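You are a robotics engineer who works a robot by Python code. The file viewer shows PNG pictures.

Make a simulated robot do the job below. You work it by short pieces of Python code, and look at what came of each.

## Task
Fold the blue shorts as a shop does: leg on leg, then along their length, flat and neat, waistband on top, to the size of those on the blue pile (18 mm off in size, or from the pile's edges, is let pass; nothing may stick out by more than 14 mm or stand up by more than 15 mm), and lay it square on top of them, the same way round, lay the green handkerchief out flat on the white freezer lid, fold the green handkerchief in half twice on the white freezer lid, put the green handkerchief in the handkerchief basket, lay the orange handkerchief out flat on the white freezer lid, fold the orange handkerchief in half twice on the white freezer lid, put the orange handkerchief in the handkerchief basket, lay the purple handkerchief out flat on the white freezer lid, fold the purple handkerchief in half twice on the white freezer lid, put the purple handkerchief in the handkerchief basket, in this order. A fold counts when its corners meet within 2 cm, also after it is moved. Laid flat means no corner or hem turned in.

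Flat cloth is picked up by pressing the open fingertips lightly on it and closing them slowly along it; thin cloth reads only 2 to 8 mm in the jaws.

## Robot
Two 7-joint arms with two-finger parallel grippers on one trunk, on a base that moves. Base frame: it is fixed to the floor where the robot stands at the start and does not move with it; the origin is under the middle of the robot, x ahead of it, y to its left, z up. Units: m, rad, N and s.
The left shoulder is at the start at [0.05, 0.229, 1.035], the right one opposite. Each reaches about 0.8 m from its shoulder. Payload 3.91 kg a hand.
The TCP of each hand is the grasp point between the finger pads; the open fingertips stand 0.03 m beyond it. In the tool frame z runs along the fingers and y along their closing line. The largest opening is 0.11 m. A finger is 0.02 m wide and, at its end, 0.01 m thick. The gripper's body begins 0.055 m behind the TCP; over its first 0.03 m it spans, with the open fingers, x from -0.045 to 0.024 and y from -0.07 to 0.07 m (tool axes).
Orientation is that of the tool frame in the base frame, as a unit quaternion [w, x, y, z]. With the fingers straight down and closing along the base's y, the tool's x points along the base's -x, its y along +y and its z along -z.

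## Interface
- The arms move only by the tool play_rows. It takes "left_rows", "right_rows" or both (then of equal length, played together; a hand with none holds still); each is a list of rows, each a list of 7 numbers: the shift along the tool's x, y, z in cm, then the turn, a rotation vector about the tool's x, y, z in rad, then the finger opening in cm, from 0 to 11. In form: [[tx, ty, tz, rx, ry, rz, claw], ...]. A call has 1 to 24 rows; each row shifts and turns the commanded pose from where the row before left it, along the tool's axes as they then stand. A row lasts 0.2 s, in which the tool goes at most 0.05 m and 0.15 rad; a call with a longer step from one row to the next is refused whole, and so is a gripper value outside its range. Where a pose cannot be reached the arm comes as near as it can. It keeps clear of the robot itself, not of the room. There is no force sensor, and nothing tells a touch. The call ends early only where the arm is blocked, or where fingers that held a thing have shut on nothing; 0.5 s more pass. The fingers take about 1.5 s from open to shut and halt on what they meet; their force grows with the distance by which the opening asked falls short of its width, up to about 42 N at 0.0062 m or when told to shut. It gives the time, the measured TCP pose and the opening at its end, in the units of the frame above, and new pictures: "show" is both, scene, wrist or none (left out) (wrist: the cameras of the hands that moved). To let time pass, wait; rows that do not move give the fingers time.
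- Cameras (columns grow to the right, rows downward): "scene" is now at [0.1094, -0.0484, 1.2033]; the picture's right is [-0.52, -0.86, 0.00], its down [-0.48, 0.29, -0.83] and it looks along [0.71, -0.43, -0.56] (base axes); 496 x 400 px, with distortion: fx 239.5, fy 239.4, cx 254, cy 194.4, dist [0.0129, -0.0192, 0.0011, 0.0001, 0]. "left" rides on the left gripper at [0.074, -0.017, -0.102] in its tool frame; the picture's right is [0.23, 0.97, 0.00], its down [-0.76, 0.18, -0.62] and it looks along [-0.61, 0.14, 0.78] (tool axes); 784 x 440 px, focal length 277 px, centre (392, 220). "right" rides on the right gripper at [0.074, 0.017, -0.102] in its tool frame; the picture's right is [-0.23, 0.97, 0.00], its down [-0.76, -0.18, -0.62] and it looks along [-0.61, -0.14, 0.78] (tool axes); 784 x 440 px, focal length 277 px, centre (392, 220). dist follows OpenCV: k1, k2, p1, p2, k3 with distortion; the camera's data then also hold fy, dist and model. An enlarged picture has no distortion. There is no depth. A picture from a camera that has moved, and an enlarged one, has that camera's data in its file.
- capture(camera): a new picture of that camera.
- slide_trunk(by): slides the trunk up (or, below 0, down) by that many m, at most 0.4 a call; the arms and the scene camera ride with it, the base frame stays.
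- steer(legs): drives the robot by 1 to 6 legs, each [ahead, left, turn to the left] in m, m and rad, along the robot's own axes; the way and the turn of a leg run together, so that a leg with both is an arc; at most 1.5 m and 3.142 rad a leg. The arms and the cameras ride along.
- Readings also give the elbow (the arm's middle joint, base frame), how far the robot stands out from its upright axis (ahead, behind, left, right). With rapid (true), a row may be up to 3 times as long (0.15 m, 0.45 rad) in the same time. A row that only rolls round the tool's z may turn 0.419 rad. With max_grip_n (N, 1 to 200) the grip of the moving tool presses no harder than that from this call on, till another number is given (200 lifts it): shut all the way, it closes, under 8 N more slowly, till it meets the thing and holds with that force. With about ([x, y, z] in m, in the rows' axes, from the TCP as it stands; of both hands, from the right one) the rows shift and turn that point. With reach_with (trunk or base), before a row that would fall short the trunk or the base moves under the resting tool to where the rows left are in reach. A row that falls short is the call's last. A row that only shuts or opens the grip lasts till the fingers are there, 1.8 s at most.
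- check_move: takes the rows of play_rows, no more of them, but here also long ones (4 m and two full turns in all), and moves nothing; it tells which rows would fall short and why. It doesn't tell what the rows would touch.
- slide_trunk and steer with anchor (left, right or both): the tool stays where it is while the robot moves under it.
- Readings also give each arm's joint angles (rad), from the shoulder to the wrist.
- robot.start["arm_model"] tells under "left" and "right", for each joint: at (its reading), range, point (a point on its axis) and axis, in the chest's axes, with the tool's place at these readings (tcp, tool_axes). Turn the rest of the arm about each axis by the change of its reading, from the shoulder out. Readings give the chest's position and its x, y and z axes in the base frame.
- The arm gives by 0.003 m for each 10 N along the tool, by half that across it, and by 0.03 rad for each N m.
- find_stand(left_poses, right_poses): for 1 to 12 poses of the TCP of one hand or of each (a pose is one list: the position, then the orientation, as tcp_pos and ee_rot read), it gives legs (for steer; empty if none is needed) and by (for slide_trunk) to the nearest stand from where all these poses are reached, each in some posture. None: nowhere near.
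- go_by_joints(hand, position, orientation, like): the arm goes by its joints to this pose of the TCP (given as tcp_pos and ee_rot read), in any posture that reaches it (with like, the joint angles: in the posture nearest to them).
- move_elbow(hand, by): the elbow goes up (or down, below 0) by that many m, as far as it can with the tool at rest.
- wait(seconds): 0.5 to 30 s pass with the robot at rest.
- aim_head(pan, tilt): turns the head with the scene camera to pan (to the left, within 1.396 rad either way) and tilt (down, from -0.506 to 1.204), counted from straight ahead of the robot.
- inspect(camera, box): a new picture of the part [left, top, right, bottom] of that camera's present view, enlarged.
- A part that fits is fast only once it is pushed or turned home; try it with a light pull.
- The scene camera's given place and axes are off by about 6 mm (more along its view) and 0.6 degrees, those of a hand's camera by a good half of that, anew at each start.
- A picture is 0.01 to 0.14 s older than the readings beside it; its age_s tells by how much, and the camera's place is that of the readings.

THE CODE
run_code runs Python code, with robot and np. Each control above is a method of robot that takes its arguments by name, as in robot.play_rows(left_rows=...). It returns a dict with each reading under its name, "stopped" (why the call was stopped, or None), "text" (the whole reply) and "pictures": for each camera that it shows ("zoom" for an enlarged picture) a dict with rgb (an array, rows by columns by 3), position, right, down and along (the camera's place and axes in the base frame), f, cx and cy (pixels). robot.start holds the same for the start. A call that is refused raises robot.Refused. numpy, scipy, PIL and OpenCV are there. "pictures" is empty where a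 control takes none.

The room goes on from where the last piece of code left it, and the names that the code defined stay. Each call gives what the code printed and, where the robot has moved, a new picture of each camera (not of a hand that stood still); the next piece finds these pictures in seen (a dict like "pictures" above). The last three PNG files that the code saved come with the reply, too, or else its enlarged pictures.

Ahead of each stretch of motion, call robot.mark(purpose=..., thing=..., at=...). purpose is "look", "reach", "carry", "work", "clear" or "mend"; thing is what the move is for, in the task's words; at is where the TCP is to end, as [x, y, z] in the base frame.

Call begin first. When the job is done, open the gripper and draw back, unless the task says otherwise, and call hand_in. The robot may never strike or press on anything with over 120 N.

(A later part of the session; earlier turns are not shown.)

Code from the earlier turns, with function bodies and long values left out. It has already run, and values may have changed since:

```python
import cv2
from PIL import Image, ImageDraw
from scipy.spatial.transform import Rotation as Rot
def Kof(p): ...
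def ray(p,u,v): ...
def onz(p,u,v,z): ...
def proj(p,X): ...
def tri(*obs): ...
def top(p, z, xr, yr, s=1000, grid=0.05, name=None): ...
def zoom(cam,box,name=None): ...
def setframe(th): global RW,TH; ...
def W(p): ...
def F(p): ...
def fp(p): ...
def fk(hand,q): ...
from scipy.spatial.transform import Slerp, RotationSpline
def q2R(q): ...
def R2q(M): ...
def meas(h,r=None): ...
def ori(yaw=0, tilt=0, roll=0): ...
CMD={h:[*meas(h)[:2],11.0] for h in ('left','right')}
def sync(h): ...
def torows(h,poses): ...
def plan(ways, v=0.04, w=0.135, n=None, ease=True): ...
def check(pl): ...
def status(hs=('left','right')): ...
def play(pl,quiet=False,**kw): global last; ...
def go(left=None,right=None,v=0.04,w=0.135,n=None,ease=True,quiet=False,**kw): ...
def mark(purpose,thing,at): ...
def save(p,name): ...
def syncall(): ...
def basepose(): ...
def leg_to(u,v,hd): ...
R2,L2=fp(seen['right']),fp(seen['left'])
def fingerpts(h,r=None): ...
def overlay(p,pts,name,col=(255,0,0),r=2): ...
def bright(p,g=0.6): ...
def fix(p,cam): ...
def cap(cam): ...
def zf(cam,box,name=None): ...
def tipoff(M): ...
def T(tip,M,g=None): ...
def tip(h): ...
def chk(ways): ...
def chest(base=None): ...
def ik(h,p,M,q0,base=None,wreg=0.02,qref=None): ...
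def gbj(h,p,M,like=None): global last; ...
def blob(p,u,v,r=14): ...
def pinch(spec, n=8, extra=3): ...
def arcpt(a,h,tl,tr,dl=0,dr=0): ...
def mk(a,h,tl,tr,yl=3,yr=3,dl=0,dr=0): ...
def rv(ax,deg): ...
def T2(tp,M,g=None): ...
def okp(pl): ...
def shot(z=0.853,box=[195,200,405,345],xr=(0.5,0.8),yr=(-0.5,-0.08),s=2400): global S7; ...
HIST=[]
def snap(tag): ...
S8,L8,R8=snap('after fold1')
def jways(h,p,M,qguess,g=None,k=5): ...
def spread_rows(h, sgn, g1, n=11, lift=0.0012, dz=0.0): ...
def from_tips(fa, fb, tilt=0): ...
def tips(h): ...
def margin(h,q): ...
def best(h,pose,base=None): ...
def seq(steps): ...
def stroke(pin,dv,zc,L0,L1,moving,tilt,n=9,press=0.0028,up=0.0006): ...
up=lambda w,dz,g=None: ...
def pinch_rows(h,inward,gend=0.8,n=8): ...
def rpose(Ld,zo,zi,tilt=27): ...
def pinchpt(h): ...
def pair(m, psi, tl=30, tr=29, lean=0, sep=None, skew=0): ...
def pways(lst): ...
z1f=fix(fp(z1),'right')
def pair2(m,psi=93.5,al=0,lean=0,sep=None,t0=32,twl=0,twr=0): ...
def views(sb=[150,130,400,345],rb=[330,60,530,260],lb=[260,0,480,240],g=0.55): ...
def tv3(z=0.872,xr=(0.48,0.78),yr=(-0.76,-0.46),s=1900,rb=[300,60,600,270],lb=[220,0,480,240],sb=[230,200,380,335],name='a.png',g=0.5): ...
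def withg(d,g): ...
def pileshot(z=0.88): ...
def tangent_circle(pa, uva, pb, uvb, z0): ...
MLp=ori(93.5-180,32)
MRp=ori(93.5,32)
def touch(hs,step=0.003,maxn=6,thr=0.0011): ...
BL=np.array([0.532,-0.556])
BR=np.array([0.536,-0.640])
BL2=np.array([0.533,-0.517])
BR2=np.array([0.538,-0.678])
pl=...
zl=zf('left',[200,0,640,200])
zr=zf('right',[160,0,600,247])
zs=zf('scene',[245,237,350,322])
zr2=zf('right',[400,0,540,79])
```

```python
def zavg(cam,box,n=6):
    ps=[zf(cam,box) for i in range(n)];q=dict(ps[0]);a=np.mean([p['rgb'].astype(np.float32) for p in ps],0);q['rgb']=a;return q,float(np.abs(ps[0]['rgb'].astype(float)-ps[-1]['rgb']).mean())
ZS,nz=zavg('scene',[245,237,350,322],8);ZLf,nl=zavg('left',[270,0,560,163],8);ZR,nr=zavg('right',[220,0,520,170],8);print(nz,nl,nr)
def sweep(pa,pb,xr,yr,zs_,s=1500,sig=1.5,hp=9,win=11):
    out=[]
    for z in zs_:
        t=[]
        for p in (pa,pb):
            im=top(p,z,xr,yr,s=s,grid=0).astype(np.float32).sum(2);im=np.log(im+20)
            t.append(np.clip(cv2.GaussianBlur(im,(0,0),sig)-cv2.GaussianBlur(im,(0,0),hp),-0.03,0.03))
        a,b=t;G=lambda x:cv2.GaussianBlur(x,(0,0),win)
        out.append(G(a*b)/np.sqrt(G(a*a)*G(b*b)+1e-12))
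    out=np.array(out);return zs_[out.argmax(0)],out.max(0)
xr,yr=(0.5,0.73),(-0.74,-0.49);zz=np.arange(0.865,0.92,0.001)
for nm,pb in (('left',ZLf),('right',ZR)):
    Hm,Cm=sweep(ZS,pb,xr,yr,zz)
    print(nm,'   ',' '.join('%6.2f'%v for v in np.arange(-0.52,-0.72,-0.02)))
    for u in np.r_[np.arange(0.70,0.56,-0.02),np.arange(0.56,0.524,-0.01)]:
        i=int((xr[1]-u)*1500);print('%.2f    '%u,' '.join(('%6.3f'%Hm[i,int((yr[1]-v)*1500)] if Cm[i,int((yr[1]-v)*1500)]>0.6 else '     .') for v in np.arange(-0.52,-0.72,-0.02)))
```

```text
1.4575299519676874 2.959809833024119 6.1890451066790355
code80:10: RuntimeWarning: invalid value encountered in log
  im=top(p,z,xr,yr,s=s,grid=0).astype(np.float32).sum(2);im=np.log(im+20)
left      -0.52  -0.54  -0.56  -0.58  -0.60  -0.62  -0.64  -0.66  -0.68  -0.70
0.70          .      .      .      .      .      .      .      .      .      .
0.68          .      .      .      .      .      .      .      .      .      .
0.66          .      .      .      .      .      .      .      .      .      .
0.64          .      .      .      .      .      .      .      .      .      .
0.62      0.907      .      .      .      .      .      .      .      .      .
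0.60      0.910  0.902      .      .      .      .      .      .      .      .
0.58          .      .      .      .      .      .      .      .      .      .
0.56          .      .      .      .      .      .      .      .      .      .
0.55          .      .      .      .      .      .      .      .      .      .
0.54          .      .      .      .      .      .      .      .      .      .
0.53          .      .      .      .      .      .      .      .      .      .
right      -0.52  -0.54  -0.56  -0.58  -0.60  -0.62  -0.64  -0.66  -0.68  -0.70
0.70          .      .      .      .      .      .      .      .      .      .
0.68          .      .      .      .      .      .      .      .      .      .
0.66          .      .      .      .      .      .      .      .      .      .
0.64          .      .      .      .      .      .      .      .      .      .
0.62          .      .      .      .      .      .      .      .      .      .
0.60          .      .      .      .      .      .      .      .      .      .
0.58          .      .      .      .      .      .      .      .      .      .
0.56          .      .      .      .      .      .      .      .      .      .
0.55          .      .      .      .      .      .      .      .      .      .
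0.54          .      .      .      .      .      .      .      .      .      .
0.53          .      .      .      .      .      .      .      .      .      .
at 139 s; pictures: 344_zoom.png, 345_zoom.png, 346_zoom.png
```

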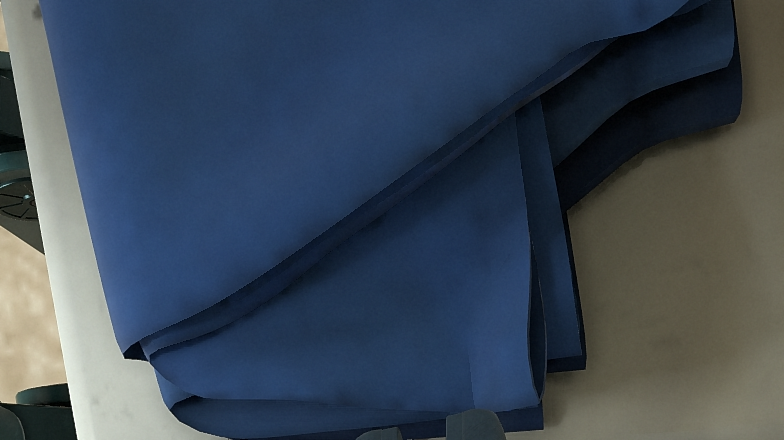

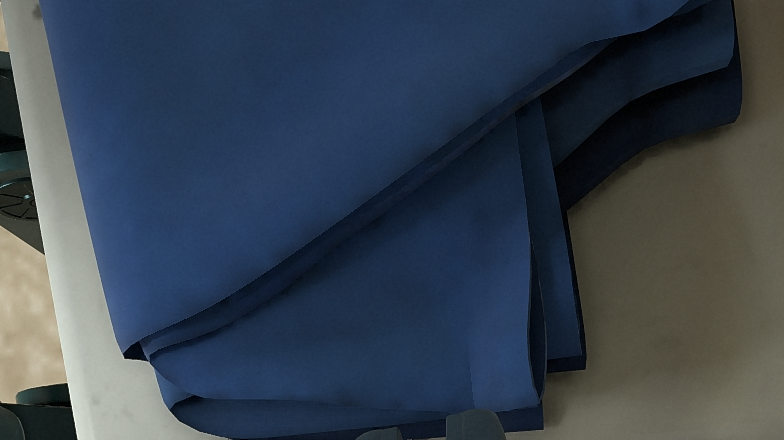

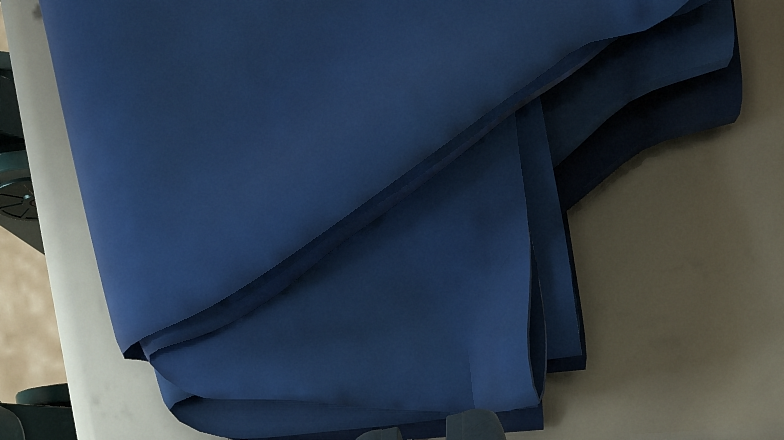

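```python
def hmap(pa,pb,xr,yr,us,vs,zz=np.arange(0.862,0.925,0.0015),s=1200,half=16,thr=0.55,sig=1.3,hp=8):
    def prep(p,z):
        im=np.clip(top(p,z,xr,yr,s=s,grid=0).astype(np.float32).sum(2),0,None);im=np.log(im+20)
        return np.clip(cv2.GaussianBlur(im,(0,0),sig)-cv2.GaussianBlur(im,(0,0),hp),-0.025,0.025)
    A=[prep(pa,z) for z in zz];B=[prep(pb,z) for z in zz];res={}
    for u in us:
        for v in vs:
            i=int((xr[1]-u)*s);j=int((yr[1]-v)*s);bst=(-1,0,0)
            d=np.array([u,v])-pa['position'][:2];e=np.array([u,v])-pb['position'][:2]
            ep=d/(pa['position'][2]-0.89)-e/(pb['position'][2]-0.89);ep/=np.linalg.norm(ep);nrm=np.array([-ep[1],ep[0]])
            for k,z in enumerate(zz):
                a=A[k][i-half:i+half,j-half:j+half]
                if a.shape!=(2*half,2*half) or a.std()<1e-5: continue
                a=a-a.mean()
                for o in range(-6,7):
                    di,dj=int(round(-nrm[0]*o)),int(round(-nrm[1]*o));b=B[k][i-half+di:i+half+di,j-half+dj:j+half+dj]
                    if b.shape!=a.shape or b.std()<1e-5: continue
                    b=b-b.mean();c=(a*b).sum()/np.sqrt((a*a).sum()*(b*b).sum())
                    if c>bst[0]: bst=(c,z,o)
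            res[(u,v)]=bst
    print('      ',' '.join('%8.3f'%v for v in vs))
    for u in us: print('%.3f '%u,' '.join(('%5.3f/%2d'%(res[(u,v)][1],res[(u,v)][0]*99) if res[(u,v)][0]>thr else '       .') for v in vs))
    return res
xr,yr=(0.48,0.75),(-0.76,-0.47)
us=[0.68,0.66,0.64,0.62,0.60,0.58,0.56,0.545,0.535];vs=[-0.522,-0.535,-0.55,-0.57,-0.59,-0.61,-0.63,-0.65,-0.67]
r1=hmap(ZS,ZLf,xr,yr,us,vs);r2=hmap(ZS,ZR,xr,yr,us,vs)
def enh(p,z):
    im=np.log(np.clip(top(p,z,xr,yr,s=1700,grid=0).astype(np.float32).sum(2),0,None)+20);d=cv2.GaussianBlur(im,(0,0),1.8)-cv2.GaussianBlur(im,(0,0),14)
    return np.clip(128+d*3000,0,255).astype(np.uint8)
Image.fromarray(np.hstack([enh(ZS,0.89),enh(ZLf,0.89),enh(ZR,0.89)])).save('a.png')
```

```text
-0.522   -0.535   -0.550   -0.570   -0.590   -0.610   -0.630   -0.650   -0.670
0.680  0.877/60 0.880/75 0.881/65        .        .        .        .        .        .
0.660  0.889/68        . 0.890/68        .        .        . 0.862/75        .        .
0.640         . 0.896/58        .        . 0.868/57 0.878/55 0.880/79        .        .
0.620  0.914/74 0.898/84        .        .        .        .        . 0.863/57        .
0.600  0.901/80 0.899/93 0.899/83 0.898/67 0.895/54        .        .        .        .
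0.580  0.902/71 0.901/77 0.899/81 0.896/86        .        . 0.911/55        .        .
0.560  0.904/82 0.902/80 0.899/80 0.899/83 0.878/65        .        .        .        .
0.545  0.905/67 0.904/70 0.904/70 0.901/70        .        .        .        .        .
0.535         .        .        .        . 0.907/59        .        .        .        .
         -0.522   -0.535   -0.550   -0.570   -0.590   -0.610   -0.630   -0.650   -0.670
0.680         .        .        .        .        .        .        .        . 0.863/63
0.660         .        .        .        .        .        . 0.887/69        .        .
0.640         .        .        . 0.862/80 0.865/57        .        .        .        .
0.620         .        .        .        . 0.869/62        .        . 0.898/89 0.865/66
0.600         .        .        .        .        .        .        . 0.902/65 0.895/70
0.580         .        .        .        .        .        .        . 0.913/80 0.896/90
0.560         .        .        .        .        .        . 0.892/62 0.893/84 0.895/89
0.545         .        .        .        .        .        .        . 0.898/55 0.898/77
0.535         .        .        .        .        .        . 0.901/66 0.901/82 0.899/62
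at 139 s; pictures: a.png
```

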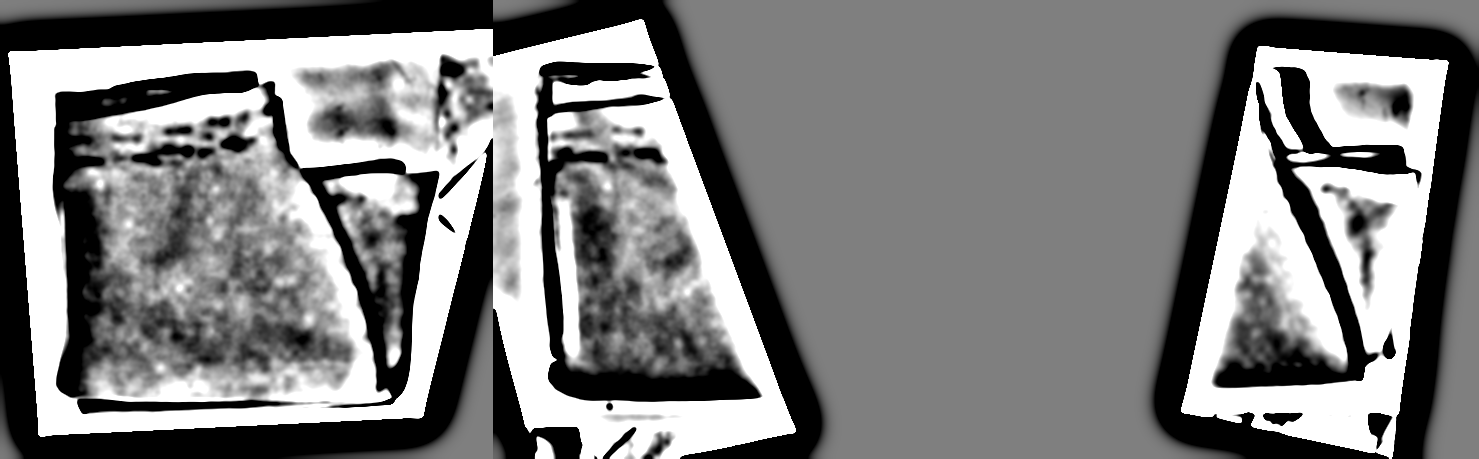

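```python
pin0=np.array([0.540,-0.531]);dv=np.array([0.998,0.06]);zc=0.898
s0=stroke(pin0,dv,zc,0.019,0.019,-1,32,n=1,press=0.002,up=-0.002)[0]
pin1=pin0+[0,-0.006]
st=stroke(pin1,dv,zc,0.019,0.118,-1,32,n=11,press=0.003,up=0.0002)
print(s0[1][:,0],s0[1][:,1])
CR=np.array([0.536,-0.607])
pl=seq([({'left':[T((0.575,-0.49,0.945),MLp,0.9),up(s0,0.028),s0],'right':[T((0.57,-0.66,0.94),MRp,0.8),T((*CR,0.912),MRp),T((*CR,0.882),MRp)]},dict(v=0.018)),
        ({'left':[(s0[0]+[0,-0.0065,0],s0[1],s0[2])],'right':[T((CR[0],CR[1]-0.0065,0.882),MRp)]},dict(n=3)),
        ({'left':st},dict(raw=True))])
o=okp(pl);print(o,len(pl['left']))
if o=='ok':
    mark('work','blue shorts',pl['left'][-1][0]);play(pl);print(tips('left'));pileshot()
```

```text
[ 0.0509 -0.8465  0.5299] [-0.9982 -0.06    0.    ]
ok 27
Traceback (most recent call last):
  File "code82", line 13, in <module>
    mark('work','blue shorts',pl['left'][-1][0]);play(pl);print(tips('left'));pileshot()
                                                 ~~~~^^^^
  File "code6", line 64, in play
    last=robot.play_rows(**{h+'_rows':torows(h,pl[h][a:b]) for h in pl},**kw)
Refused: row 2 steps farther than a row can; nothing moved
at 143 s; pictures: scene, right, left
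```

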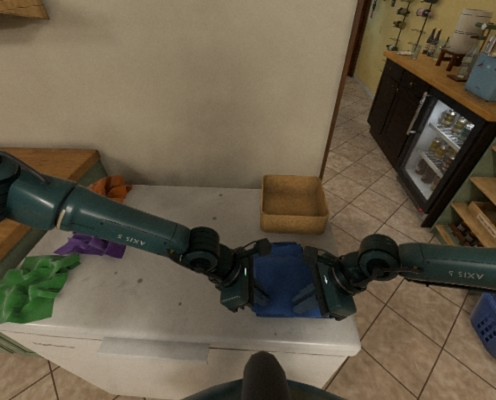

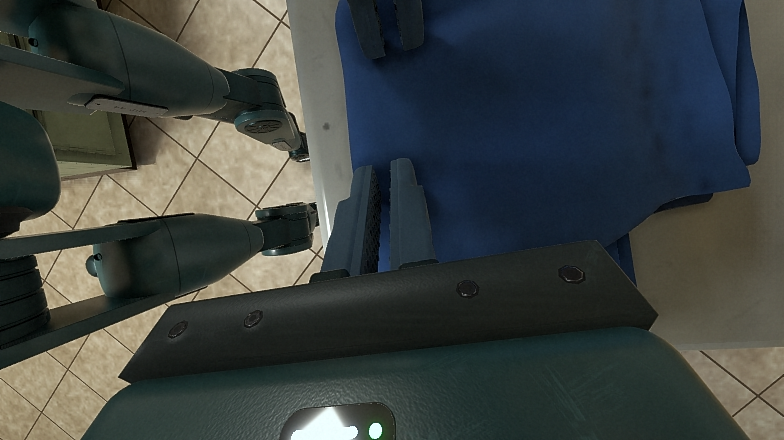

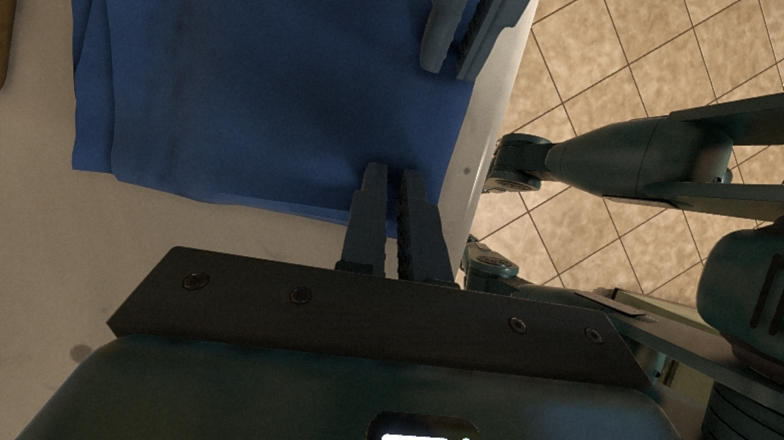

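```python
def subdiv(pl):
    hs=list(pl);out={h:[] for h in hs};prev={h:tuple(CMD[h]) for h in hs}
    for i in range(len(pl[hs[0]])):
        k=1
        for h in hs:
            a,b=prev[h],pl[h][i];k=max(k,int(np.ceil(np.linalg.norm(np.array(b[0])-a[0])/0.0495)),int(np.ceil(Rot.from_matrix(a[1].T@b[1]).magnitude()/0.149)))
        for h in hs:
            a,b=prev[h],pl[h][i];sl=Slerp([0,1],Rot.from_matrix([a[1],b[1]]))
            for j in range(1,k+1): out[h].append((a[0]+(np.array(b[0])-a[0])*j/k,sl(j/k).as_matrix(),a[2]+(b[2]-a[2])*j/k))
            prev[h]=(np.array(b[0]),b[1],b[2])
    return out
_play=play
def play(pl,quiet=False,**kw): return _play(subdiv(pl),quiet=quiet,**kw)
status()
rest={h:pl[h][14:] for h in pl}
play(rest);print(tips('left'));pileshot()
```

```text
left pos [ 0.5486 -0.5181  0.9233] err mm [0.1 0.8 1.9] rot err 0.001 gap 0.0078 q [1.564, 0.412, -2.192, 1.857, -1.71, 0.421, -0.101] elb [ 0.4966 -0.1751  1.2551]
right pos [ 0.5358 -0.6185  0.9139] err mm [-0.7  1.1  1.7] rot err 0.008 gap 0.0084 q [1.15, 0.909, -1.74, 1.99, -1.714, 0.733, -0.586] elb [ 0.4327 -0.9779  1.1812]
base [ 0.171  -0.5271] 0.053 chest z 1.2687 out [0.43, 0.3, 0.41, 0.52] t 142.6
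right pos [ 0.5359 -0.6207  0.9138] err mm [-0.6  1.   1.6] rot err 0.008 gap 0.0084 q [1.147, 0.913, -1.74, 1.986, -1.71, 0.73, -0.597] elb [ 0.4311 -0.9797  1.1831]
left pos [ 0.5966 -0.5176  0.9235] err mm [-0.6  0.   1.5] rot err 0.01 gap 0.1076 q [1.518, 0.401, -2.117, 1.686, -1.473, 0.469, -0.403] elb [ 0.4979 -0.1788  1.2441]
base [ 0.171  -0.5272] 0.053 chest z 1.2701 out [0.49, 0.3, 0.4, 0.53] t 146.0
(array([ 0.6568, -0.5299,  0.8992]), array([ 0.5394, -0.5372,  0.897 ]))
at 146 s; pictures: scene, left, c.png, b.png
```

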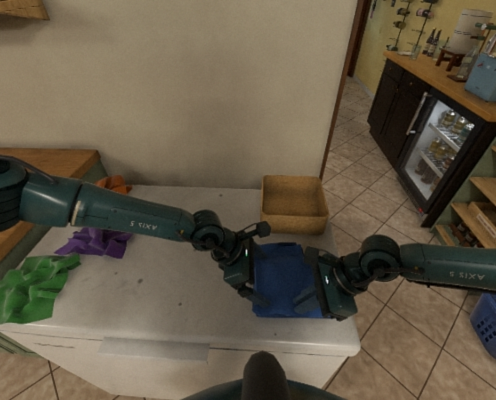

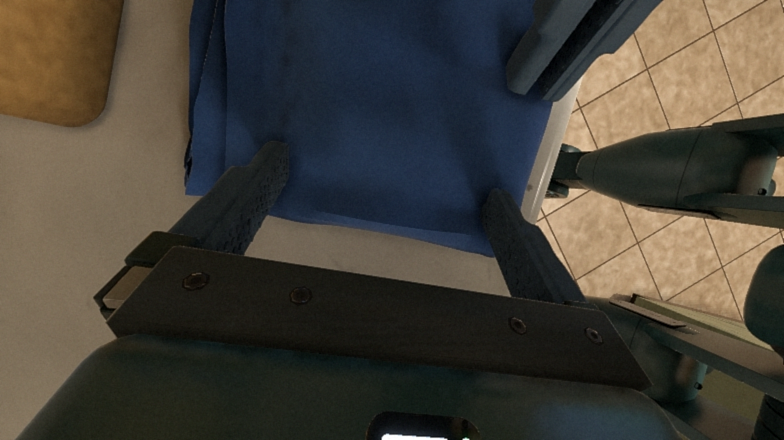

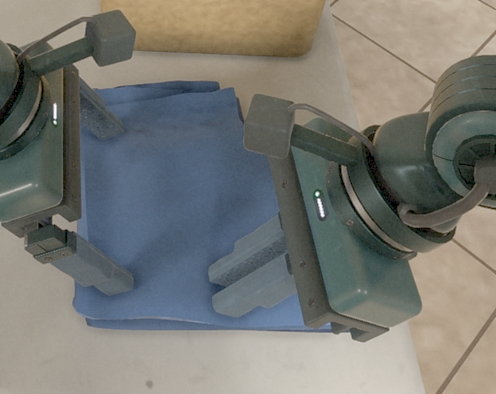

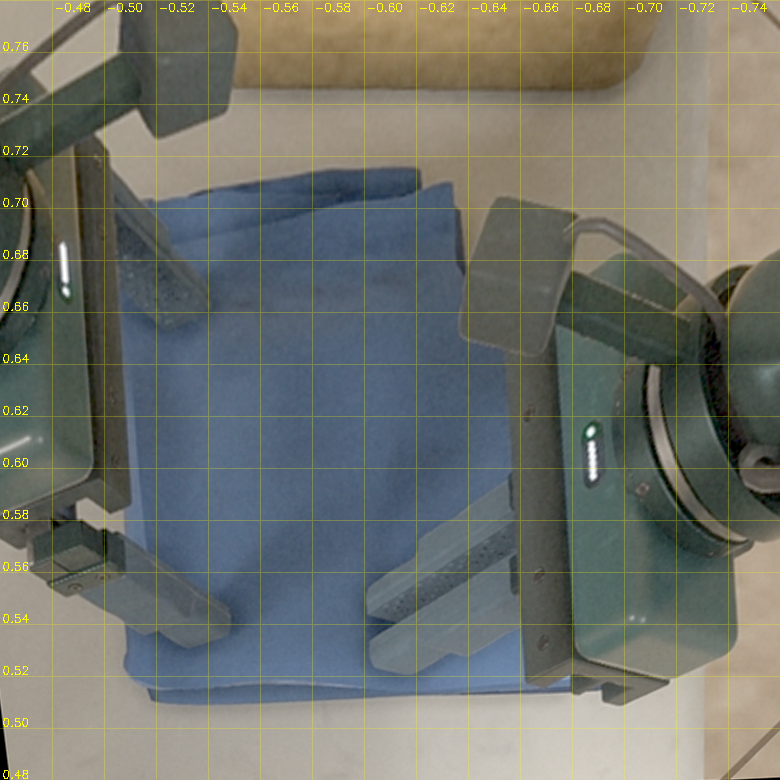

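```python
pL,MLn,gL=CMD['left'];pR,MRn,gR=CMD['right']
pl=plan({'left':[(pL+[0,0,0.025],MLn,gL),T((0.60,-0.47,1.0),ori(-86.5,44),5)],'right':[(pR+[0,0,0.025],MRn,gR),T((0.60,-0.71,0.99),ori(93.5,44),5)]},v=0.025)
print(okp(pl));mark('clear','blue shorts',pl['right'][-1][0]);play(pl);snap('shorts done')
ZS,nz=zavg('scene',[245,237,350,322],6);ZLf,nl=zavg('left',[250,0,600,200],6);ZR,nr=zavg('right',[210,0,560,200],6)
for p,n in ((ZLf,'a'),(ZR,'b'),(ZS,'c')): save(bright(p,0.5),n+'.png')
r1=hmap(ZS,ZLf,xr,yr,us,vs);r2=hmap(ZS,ZR,xr,yr,us,vs);r3=hmap(ZLf,ZR,xr,yr,us,vs)
```

```text
ok
left pos [ 0.5991 -0.4559  1.0281] err mm [-0.  -0.2  0.3] rot err 0.006 gap 0.0499 q [1.539, 0.775, -1.874, 1.869, -1.152, 0.621, -0.778] elb [ 0.4358 -0.0839  1.257 ]
right pos [ 0.6004 -0.7246  1.0182] err mm [-0.5 -0.2  0.4] rot err 0.005 gap 0.0496 q [1.189, 1.19, -1.475, 1.826, -1.035, 0.984, -1.241] elb [ 0.3732 -1.0296  1.222 ]
base [ 0.171  -0.5272] 0.053 chest z 1.2701 out [0.49, 0.3, 0.5, 0.57] t 148.0
         -0.522   -0.535   -0.550   -0.570   -0.590   -0.610   -0.630   -0.650   -0.670
0.680  0.877/82 0.877/80 0.887/78 0.892/79 0.892/65 0.887/69        . 0.880/60        .
0.660  0.886/66 0.889/74 0.889/77 0.889/77 0.889/80 0.889/82        . 0.881/69 0.881/56
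0.640         .        . 0.892/60        .        . 0.895/59 0.893/57 0.862/58        .
0.620  0.905/63 0.895/85 0.896/60 0.896/80 0.893/81 0.893/65 0.898/75 0.901/88 0.896/55
0.600  0.898/91 0.896/91 0.899/83 0.895/74 0.892/79 0.892/83 0.895/77 0.910/80 0.901/80
0.580  0.896/92 0.898/87 0.896/82 0.893/85 0.893/78 0.892/80 0.895/82 0.925/71 0.902/89
0.560  0.899/86 0.899/83 0.899/73 0.895/83 0.893/74 0.893/70 0.895/75 0.899/82 0.902/85
0.545         .        . 0.899/69 0.898/73 0.895/56        . 0.899/56 0.901/80 0.901/60
0.535         .        .        .        .        .        .        . 0.911/60        .
         -0.522   -0.535   -0.550   -0.570   -0.590   -0.610   -0.630   -0.650   -0.670
0.680         . 0.877/69 0.887/76 0.889/82 0.889/65 0.901/66 0.889/76        . 0.862/60
0.660         .        . 0.890/76 0.890/73 0.889/76 0.890/74 0.886/63        .        .
0.640         .        . 0.893/60 0.892/64 0.892/60 0.893/60 0.889/64        .        .
0.620         . 0.896/63 0.898/71 0.898/80 0.893/75 0.892/85 0.904/77 0.898/92        .
0.600         . 0.896/90 0.896/80 0.895/73 0.892/63 0.892/77 0.892/59 0.904/77 0.896/82
0.580  0.902/76 0.898/85        . 0.892/84 0.892/75 0.890/82 0.892/78 0.893/73 0.902/91
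0.560  0.899/91 0.898/89 0.896/69 0.895/76 0.893/74 0.892/78 0.892/78 0.895/86 0.896/86
0.545  0.901/60 0.898/87 0.898/59 0.895/67 0.895/63 0.892/61 0.920/71 0.895/77        .
0.535         .        .        .        . 0.896/63        . 0.914/61 0.907/67        .
         -0.522   -0.535   -0.550   -0.570   -0.590   -0.610   -0.630   -0.650   -0.670
0.680  0.863/78 0.866/82 0.893/91 0.893/90 0.895/88 0.895/81        . 0.871/67 0.913/88
0.660         . 0.893/65 0.893/85 0.895/82 0.895/80 0.895/62        . 0.922/54 0.916/55
0.640         .        . 0.901/71        .        . 0.899/62 0.899/74 0.904/66        .
0.620  0.890/79 0.895/78 0.901/64 0.902/81 0.898/79 0.898/66 0.901/56 0.905/80 0.902/68
0.600  0.920/81 0.899/83 0.901/76 0.898/72 0.896/76 0.896/73 0.899/56        . 0.920/74
0.580  0.901/77 0.902/76        . 0.898/76 0.896/80 0.896/83 0.898/71 0.901/58 0.904/80
0.560  0.902/83 0.902/77 0.901/73 0.899/74 0.898/69 0.898/81 0.898/66 0.902/84 0.904/70
0.545  0.880/54 0.919/66 0.902/82 0.901/77 0.899/67 0.925/61        . 0.904/58 0.895/59
0.535  0.863/61 0.895/63 0.902/89 0.925/91 0.925/86 0.923/90 0.922/91 0.925/94        .
at 148 s; pictures: scene, right, left, a.png, b.png, c.png
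```

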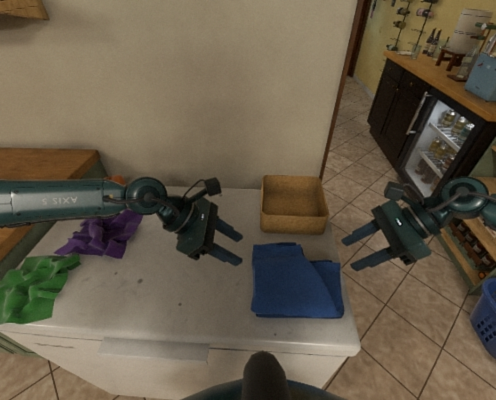

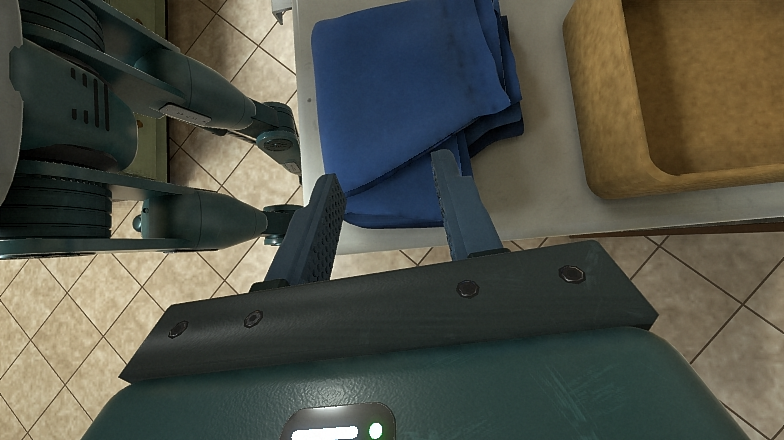

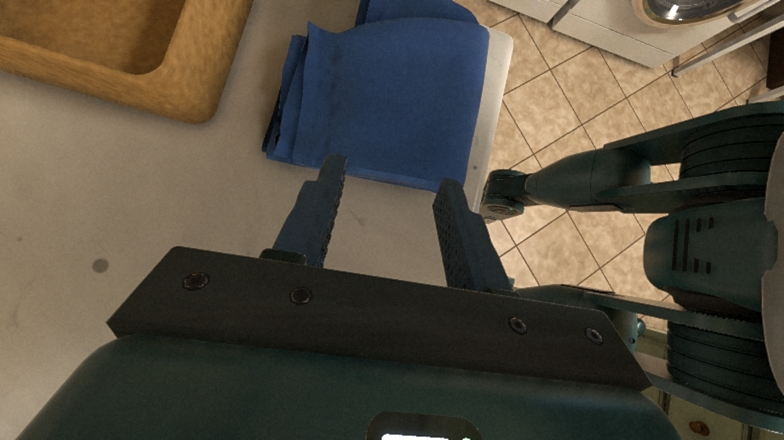

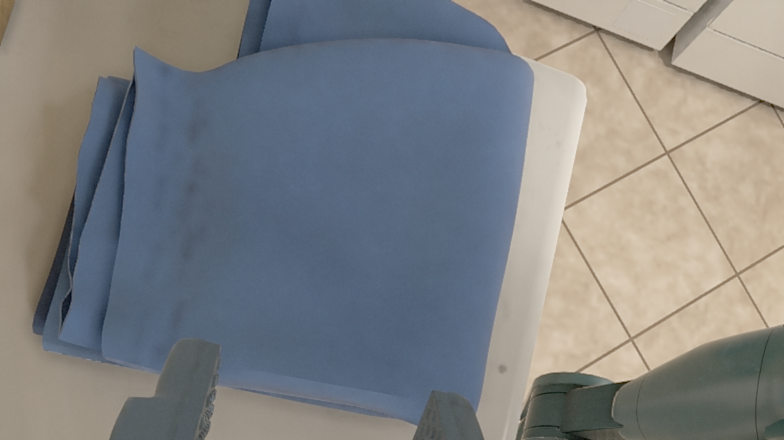

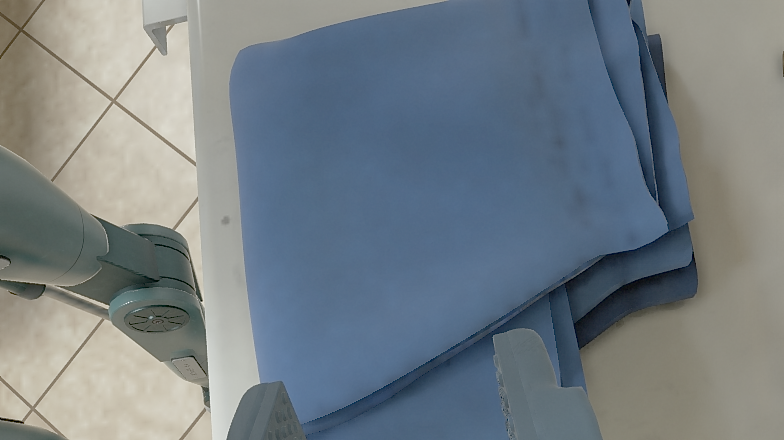

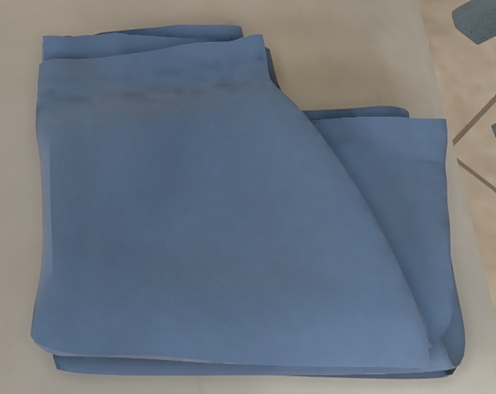

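```python
print('waist right',tri((ZLf,135,47),(ZR,667,228),(ZS,262,34)),'lower',tri((ZLf,98,77),(ZR,693,216),(ZS,243,26)))
print('crotch',tri((ZR,236,52),(ZS,31,337)))
a=from_tips((0.566,-0.664,0.8862),(0.620,-0.644,0.8862),25)
print(a[1][:,0],a[2])
pl=seq([({'right':[up(a,0.04),up(a,0.006),a]},dict(v=0.018)),({'right':[up(a,-0.0012)]},dict(n=1))])
o=okp(pl);print(o)
if o=='ok':
    mark('work','blue shorts',a[0]);play(pl);print(tips('right'))
    mark('clear','blue shorts',[0.6,-0.72,1.02])
    go(right=[up(a,0.03),T((0.60,-0.71,0.99),ori(93.5,44),5)],v=0.025)
    ZS,nz=zavg('scene',[245,237,350,322],6);ZLf,nl=zavg('left',[250,0,600,200],6);ZR,nr=zavg('right',[210,0,560,200],6)
    r1=hmap(ZS,ZLf,xr,yr,us[1:-1],vs[4:]);r2=hmap(ZS,ZR,xr,yr,us[1:-1],vs[4:])
    save(bright(ZLf,0.5),'a.png');pileshot()
```

```text
waist right (array([ 0.6973, -0.6299,  0.9005]), [0.0018, 0.0013, 0.0026]) lower (array([ 0.7123, -0.621 ,  0.8877]), [0.002, 0.0012, 0.0026])
crotch (array([ 0.5225, -0.5044,  0.8888]), [0.0021, 0.0021])
[-0.3148  0.8499  0.4226] 4.758472019555192
ok
right pos [ 0.597  -0.6659  0.9133] err mm [-0.4  0.   1.1] rot err 0.002 gap 0.0467 q [1.218, 0.843, -1.686, 1.703, -1.449, 1.011, -1.134] elb [ 0.4516 -0.9631  1.19  ]
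base [ 0.171  -0.5272] 0.053 chest z 1.2684 out [0.49, 0.3, 0.5, 0.51] t 150.1
(array([ 0.5661, -0.6638,  0.8861]), array([ 0.6193, -0.6442,  0.8861]))
right pos [ 0.6012 -0.7251  1.0181] err mm [ 0.3 -0.8  0.3] rot err 0.006 gap 0.0496 q [1.189, 1.194, -1.47, 1.827, -1.035, 0.983, -1.243] elb [ 0.3724 -1.0298  1.221 ]
base [ 0.171  -0.5272] 0.053 chest z 1.2683 out [0.49, 0.3, 0.5, 0.57] t 151.7
         -0.590   -0.610   -0.630   -0.650   -0.670
0.660  0.889/82 0.889/86        . 0.881/67        .
0.640         . 0.892/66        .        . 0.887/60
0.620  0.893/86 0.893/74 0.896/71 0.898/86 0.895/61
0.600  0.893/76 0.892/82 0.893/77 0.911/81 0.901/73
0.580  0.893/80 0.892/79 0.895/77 0.925/79 0.899/87
0.560  0.893/78 0.893/79 0.895/72 0.898/85 0.901/91
0.545  0.895/66 0.896/57 0.899/59 0.899/84 0.901/63
         -0.590   -0.610   -0.630   -0.650   -0.670
0.660  0.889/75 0.889/79 0.886/65        .        .
0.640         . 0.892/66 0.887/69        .        .
0.620  0.893/75 0.890/84 0.902/78 0.895/92 0.898/61
0.600  0.890/55 0.890/81 0.892/62 0.895/78 0.893/85
0.580  0.890/82 0.890/77 0.890/67 0.893/80 0.893/94
0.560  0.892/64 0.892/81 0.892/76 0.893/90 0.901/85
0.545         . 0.916/62 0.920/67 0.893/70        .
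at 152 s; pictures: scene, a.png, c.png, b.png
```

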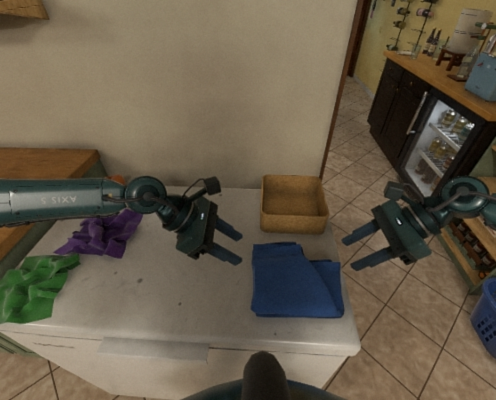

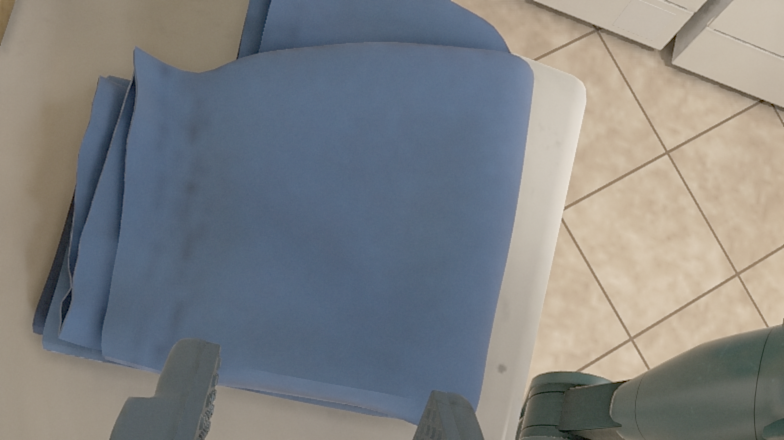

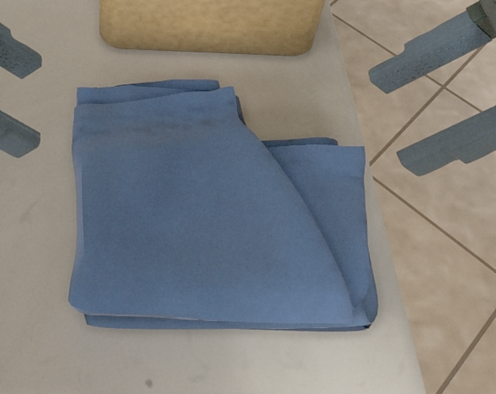

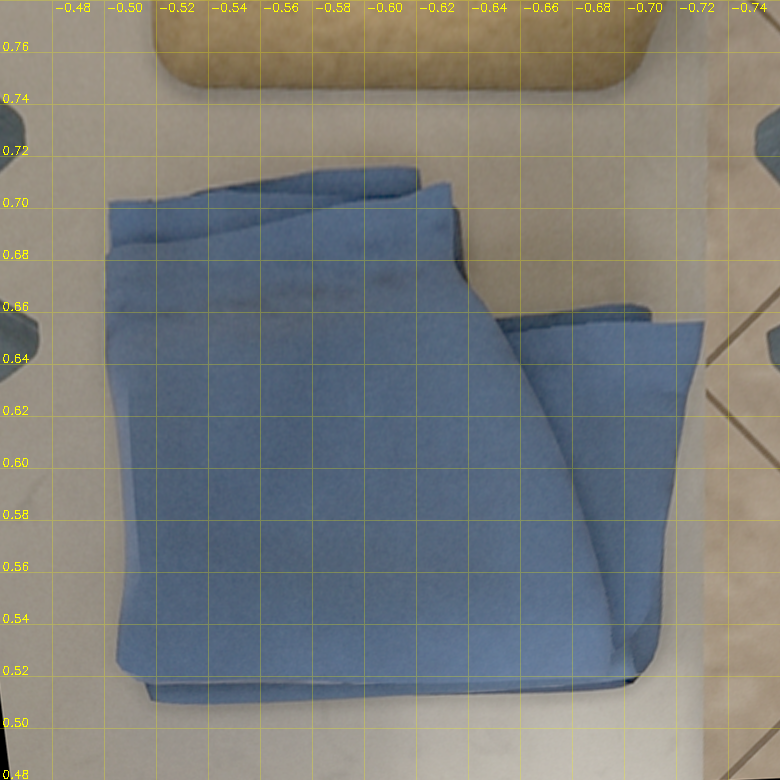

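```python
R13=[h for h in HIST if h['tag']=='at pile'][0]['right'];Rp=[h for h in HIST if h['tag']=='pressed'][0]['right']
R2f=fix(R2,'right');L2f=fix(L2,'left')
def zpx(box,u,v,Wd=784,Hd=440):
    # pixel of an earlier enlarged picture -> pixel of the whole picture
    k=min(Wd/(box[2]-box[0]),Hd/(box[3]-box[1]));return (box[0]+box[2])/2+(u-Wd/2)/k,(box[1]+box[3])/2+(v-Hd/2)/k
c2=tri((z1f,225,253),(R13,*zpx([400,90,520,250],386,410)));print('pile outer hem corner',c2)
print(tri((z1f,225,253),(Rp,*zpx([160,0,600,247],479,295))))
print(tri((z1f,225,253),(R2f,549,28)))
print('first leg corner',tri((z1f,263,275),(R13,*zpx([400,90,520,250],408,382))))
print('far-left',tri((R13,*zpx([400,90,520,250],450,45)),(R8,648,190)))
def ell(p,a=3.5): a=np.radians(a);return p[1]*np.cos(a)-p[0]*np.sin(a),p[0]*np.cos(a)+p[1]*np.sin(a)
for n,p in [('pile FL',(0.7097,-0.5015)),('pile NL',(0.517,-0.5173)),('pile hem',c2[0]),('pile NR',(0.5295,-0.7114)),('pile WR',(0.717,-0.63)),('crotch',(0.5225,-0.5044)),('hem',(0.648,-0.725)),('waistL',(0.682,-0.502)),('waistR',(0.7123,-0.621)),('foldR',(0.5215,-0.69))]: print(n,np.round(ell(p),4))
```

```text
pile outer hem corner (array([ 0.6505, -0.7174,  0.8638]), [0.0015, 0.0015])
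(array([ 0.6534, -0.7254,  0.8573]), [0.0034, 0.0034])
(array([ 0.6538, -0.7185,  0.8613]), [0.0007, 0.0007])
first leg corner (array([ 0.6671, -0.7002,  0.8635]), [0.0021, 0.0021])
far-left (array([ 0.7109, -0.499 ,  0.8685]), [0.0027, 0.0027])
pile FL [-0.5439  0.6778]
pile NL [-0.5479  0.4845]
pile hem [-0.7558  0.6055]
pile NR [-0.7424  0.4851]
pile WR [-0.6726  0.6772]
crotch [-0.5354  0.4907]
hem [-0.7632  0.6025]
waistL [-0.5427  0.6501]
waistR [-0.6633  0.6731]
foldR [-0.7205  0.4784]
at 152 s; pictures: none, as the robot has not moved
```

```python
Mn=ori(-86.5,12)
pl=seq([({'left':[T((0.545,-0.465,0.93),ori(-86.5,22),0.8),T((0.53,-0.470,0.8825),Mn,0.8)]},dict(v=0.022)),({'left':[T((0.529,-0.4975,0.8825),Mn,0.8)]},dict(n=5))])
o=okp(pl);print(o)
if o=='ok':
    mark('work','blue shorts',pl['left'][-1][0]);play(pl)
    mark('clear','blue shorts',[0.58,-0.40,1.05])
    go(left=[T((0.53,-0.475,0.89),Mn),T((0.58,-0.41,1.02),ori(-86.5,35),5)],v=0.03)
    snap('nudged');pileshot();zs=zf('scene',[245,237,350,322]);save(bright(zs,0.5),'c.png');zl=zf('left',[250,0,600,200]);save(bright(zl,0.5),'a.png')
```

```text
ok
left pos [ 0.5295 -0.4999  0.9147] err mm [0.4 0.2 1. ] rot err 0.005 gap 0.0072 q [1.588, 0.298, -2.164, 1.876, -1.765, 0.796, 0.075] elb [ 0.5091 -0.2088  1.2641]
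base [ 0.171  -0.5272] 0.053 chest z 1.2696 out [0.48, 0.3, 0.37, 0.57] t 154.6
left pos [ 0.5799 -0.3997  1.0508] err mm [0.5 0.4 1.1] rot err 0.006 gap 0.0496 q [1.73, 0.897, -1.977, 1.984, -1.194, 0.764, -0.707] elb [ 0.4069 -0.0581  1.2951]
base [ 0.171  -0.5272] 0.053 chest z 1.27 out [0.48, 0.3, 0.53, 0.57] t 156.6
at 157 s; pictures: scene, left, b.png, c.png, a.png
```

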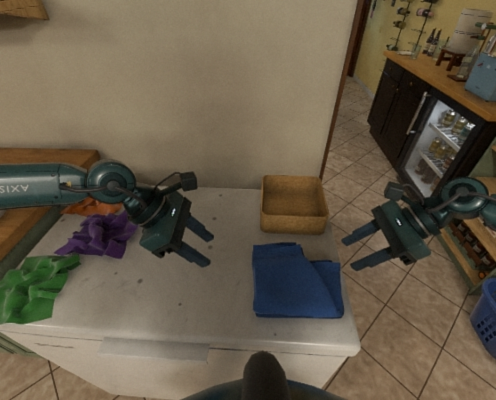

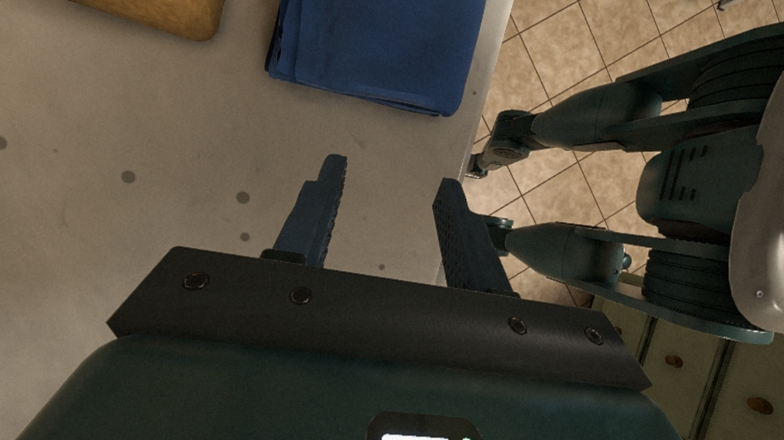

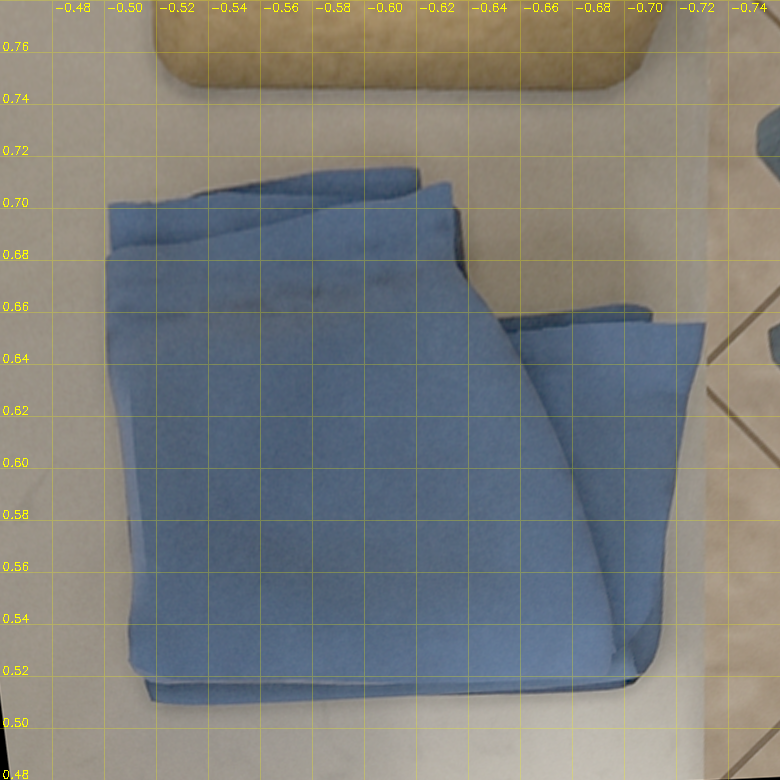

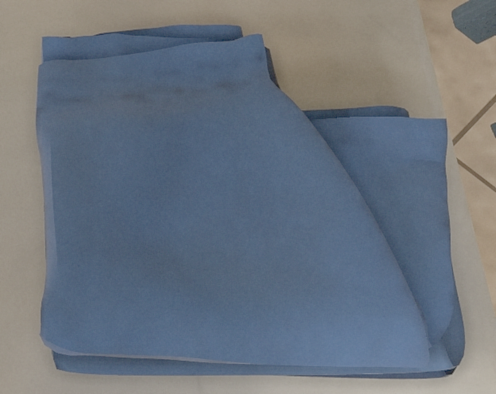

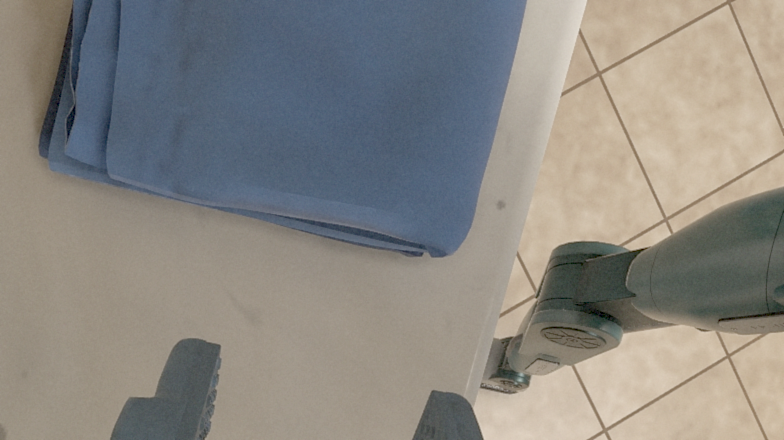

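```python
lg=leg_to(0.174,-0.15,0.0);print(lg)
mark('reach','green handkerchief',[0.58,-0.03,1.05])
last=robot.steer(legs=[lg]);print(last['stopped']);syncall();status()
S,L_,R_=snap('at hankies')
zs=zf('scene',[20,170,260,340]);save(bright(zs,0.6),'a.png')
```

```text
[0.01300759626115791, 0.37703563641340493, -0.05300000000000005]
None
left pos [ 0.5901 -0.0428  1.0505] err mm [0. 0. 0.] rot err 0.0 gap 0.0496 q [1.73, 0.897, -1.977, 1.984, -1.196, 0.764, -0.705] elb [0.435  0.3077 1.2951]
right pos [ 0.5945 -0.3684  1.0178] err mm [0. 0. 0.] rot err 0.0 gap 0.0496 q [1.187, 1.19, -1.471, 1.824, -1.037, 0.981, -1.244] elb [ 0.3508 -0.6615  1.222 ]
base [ 0.176 -0.153] 0.0 chest z 1.2701 out [0.48, 0.3, 0.53, 0.57] t 160.3
at 160 s; pictures: scene, right, left, a.png
```

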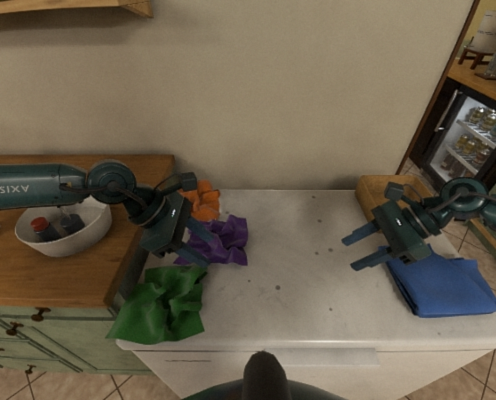

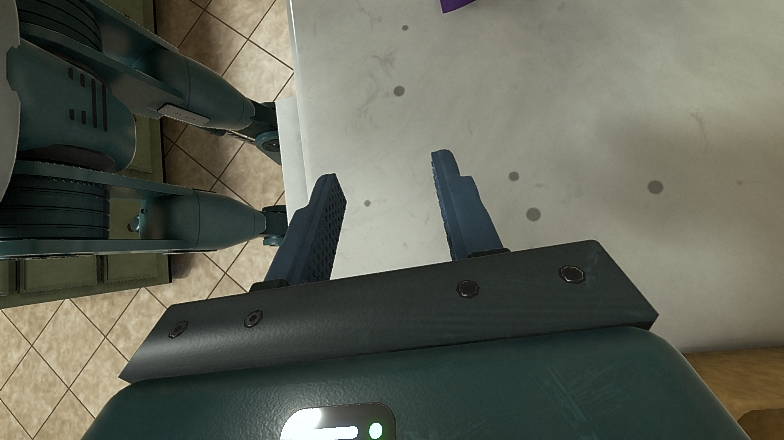

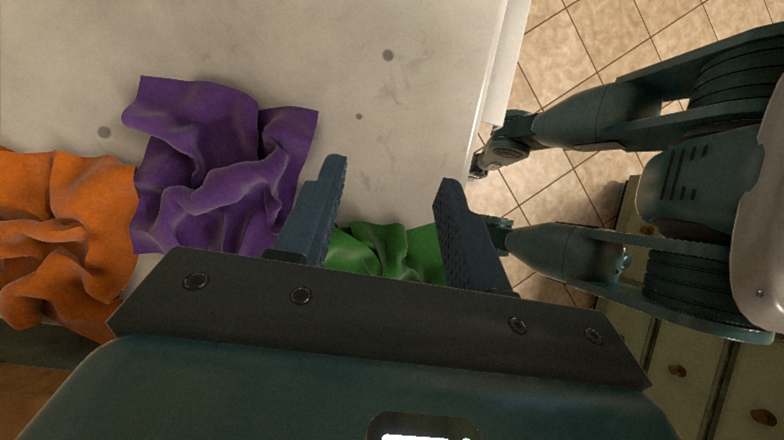

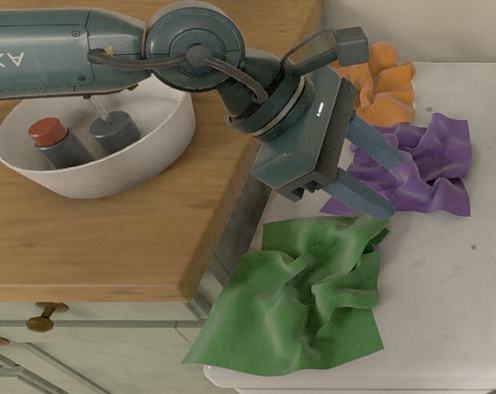

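```python
zs=zf('scene',[98,255,218,352]);save(bright(zs,0.6),'a.png')
L10=[h for h in HIST if h['tag']=='after stroke2'][0]['left'];R11=[h for h in HIST if h['tag']=='pre waist'][0]['right'];L11=[h for h in HIST if h['tag']=='pre waist'][0]['left']
print('A',tri((S,205,331),(R11,271,257),(L11,566,62)))
print('B',tri((S,107,338),(R11,67,257),(L11,702,72)),tri((S,107,338),(R11,152,287),(L11,702,72)))
print('C',tri((S,146,270),(R11,84,63),(L10,588,270)))
print('counter corner',tri((S,110,306),(L10,693,188)),tri((S,110,306),(L2f,268,87)))
top(bright(S,0.6),0.85,(0.44,1.0),(-0.3,0.3),s=1500,name='b.png');
```

```text
A (array([ 0.4999, -0.041 ,  0.8459]), [0.0028, 0.0026, 0.0033])
B (array([0.4709, 0.1108, 0.8659]), [0.0414, 0.0225, 0.0517]) (array([0.4575, 0.1093, 0.8419]), [0.0574, 0.0273, 0.0353])
C (array([0.655 , 0.1434, 0.8439]), [0.004, 0.0016, 0.0048])
counter corner (array([0.543 , 0.1787, 0.8737]), [0.002, 0.002]) (array([0.5387, 0.1806, 0.8786]), [0.0061, 0.0061])
at 160 s; pictures: a.png, b.png
```

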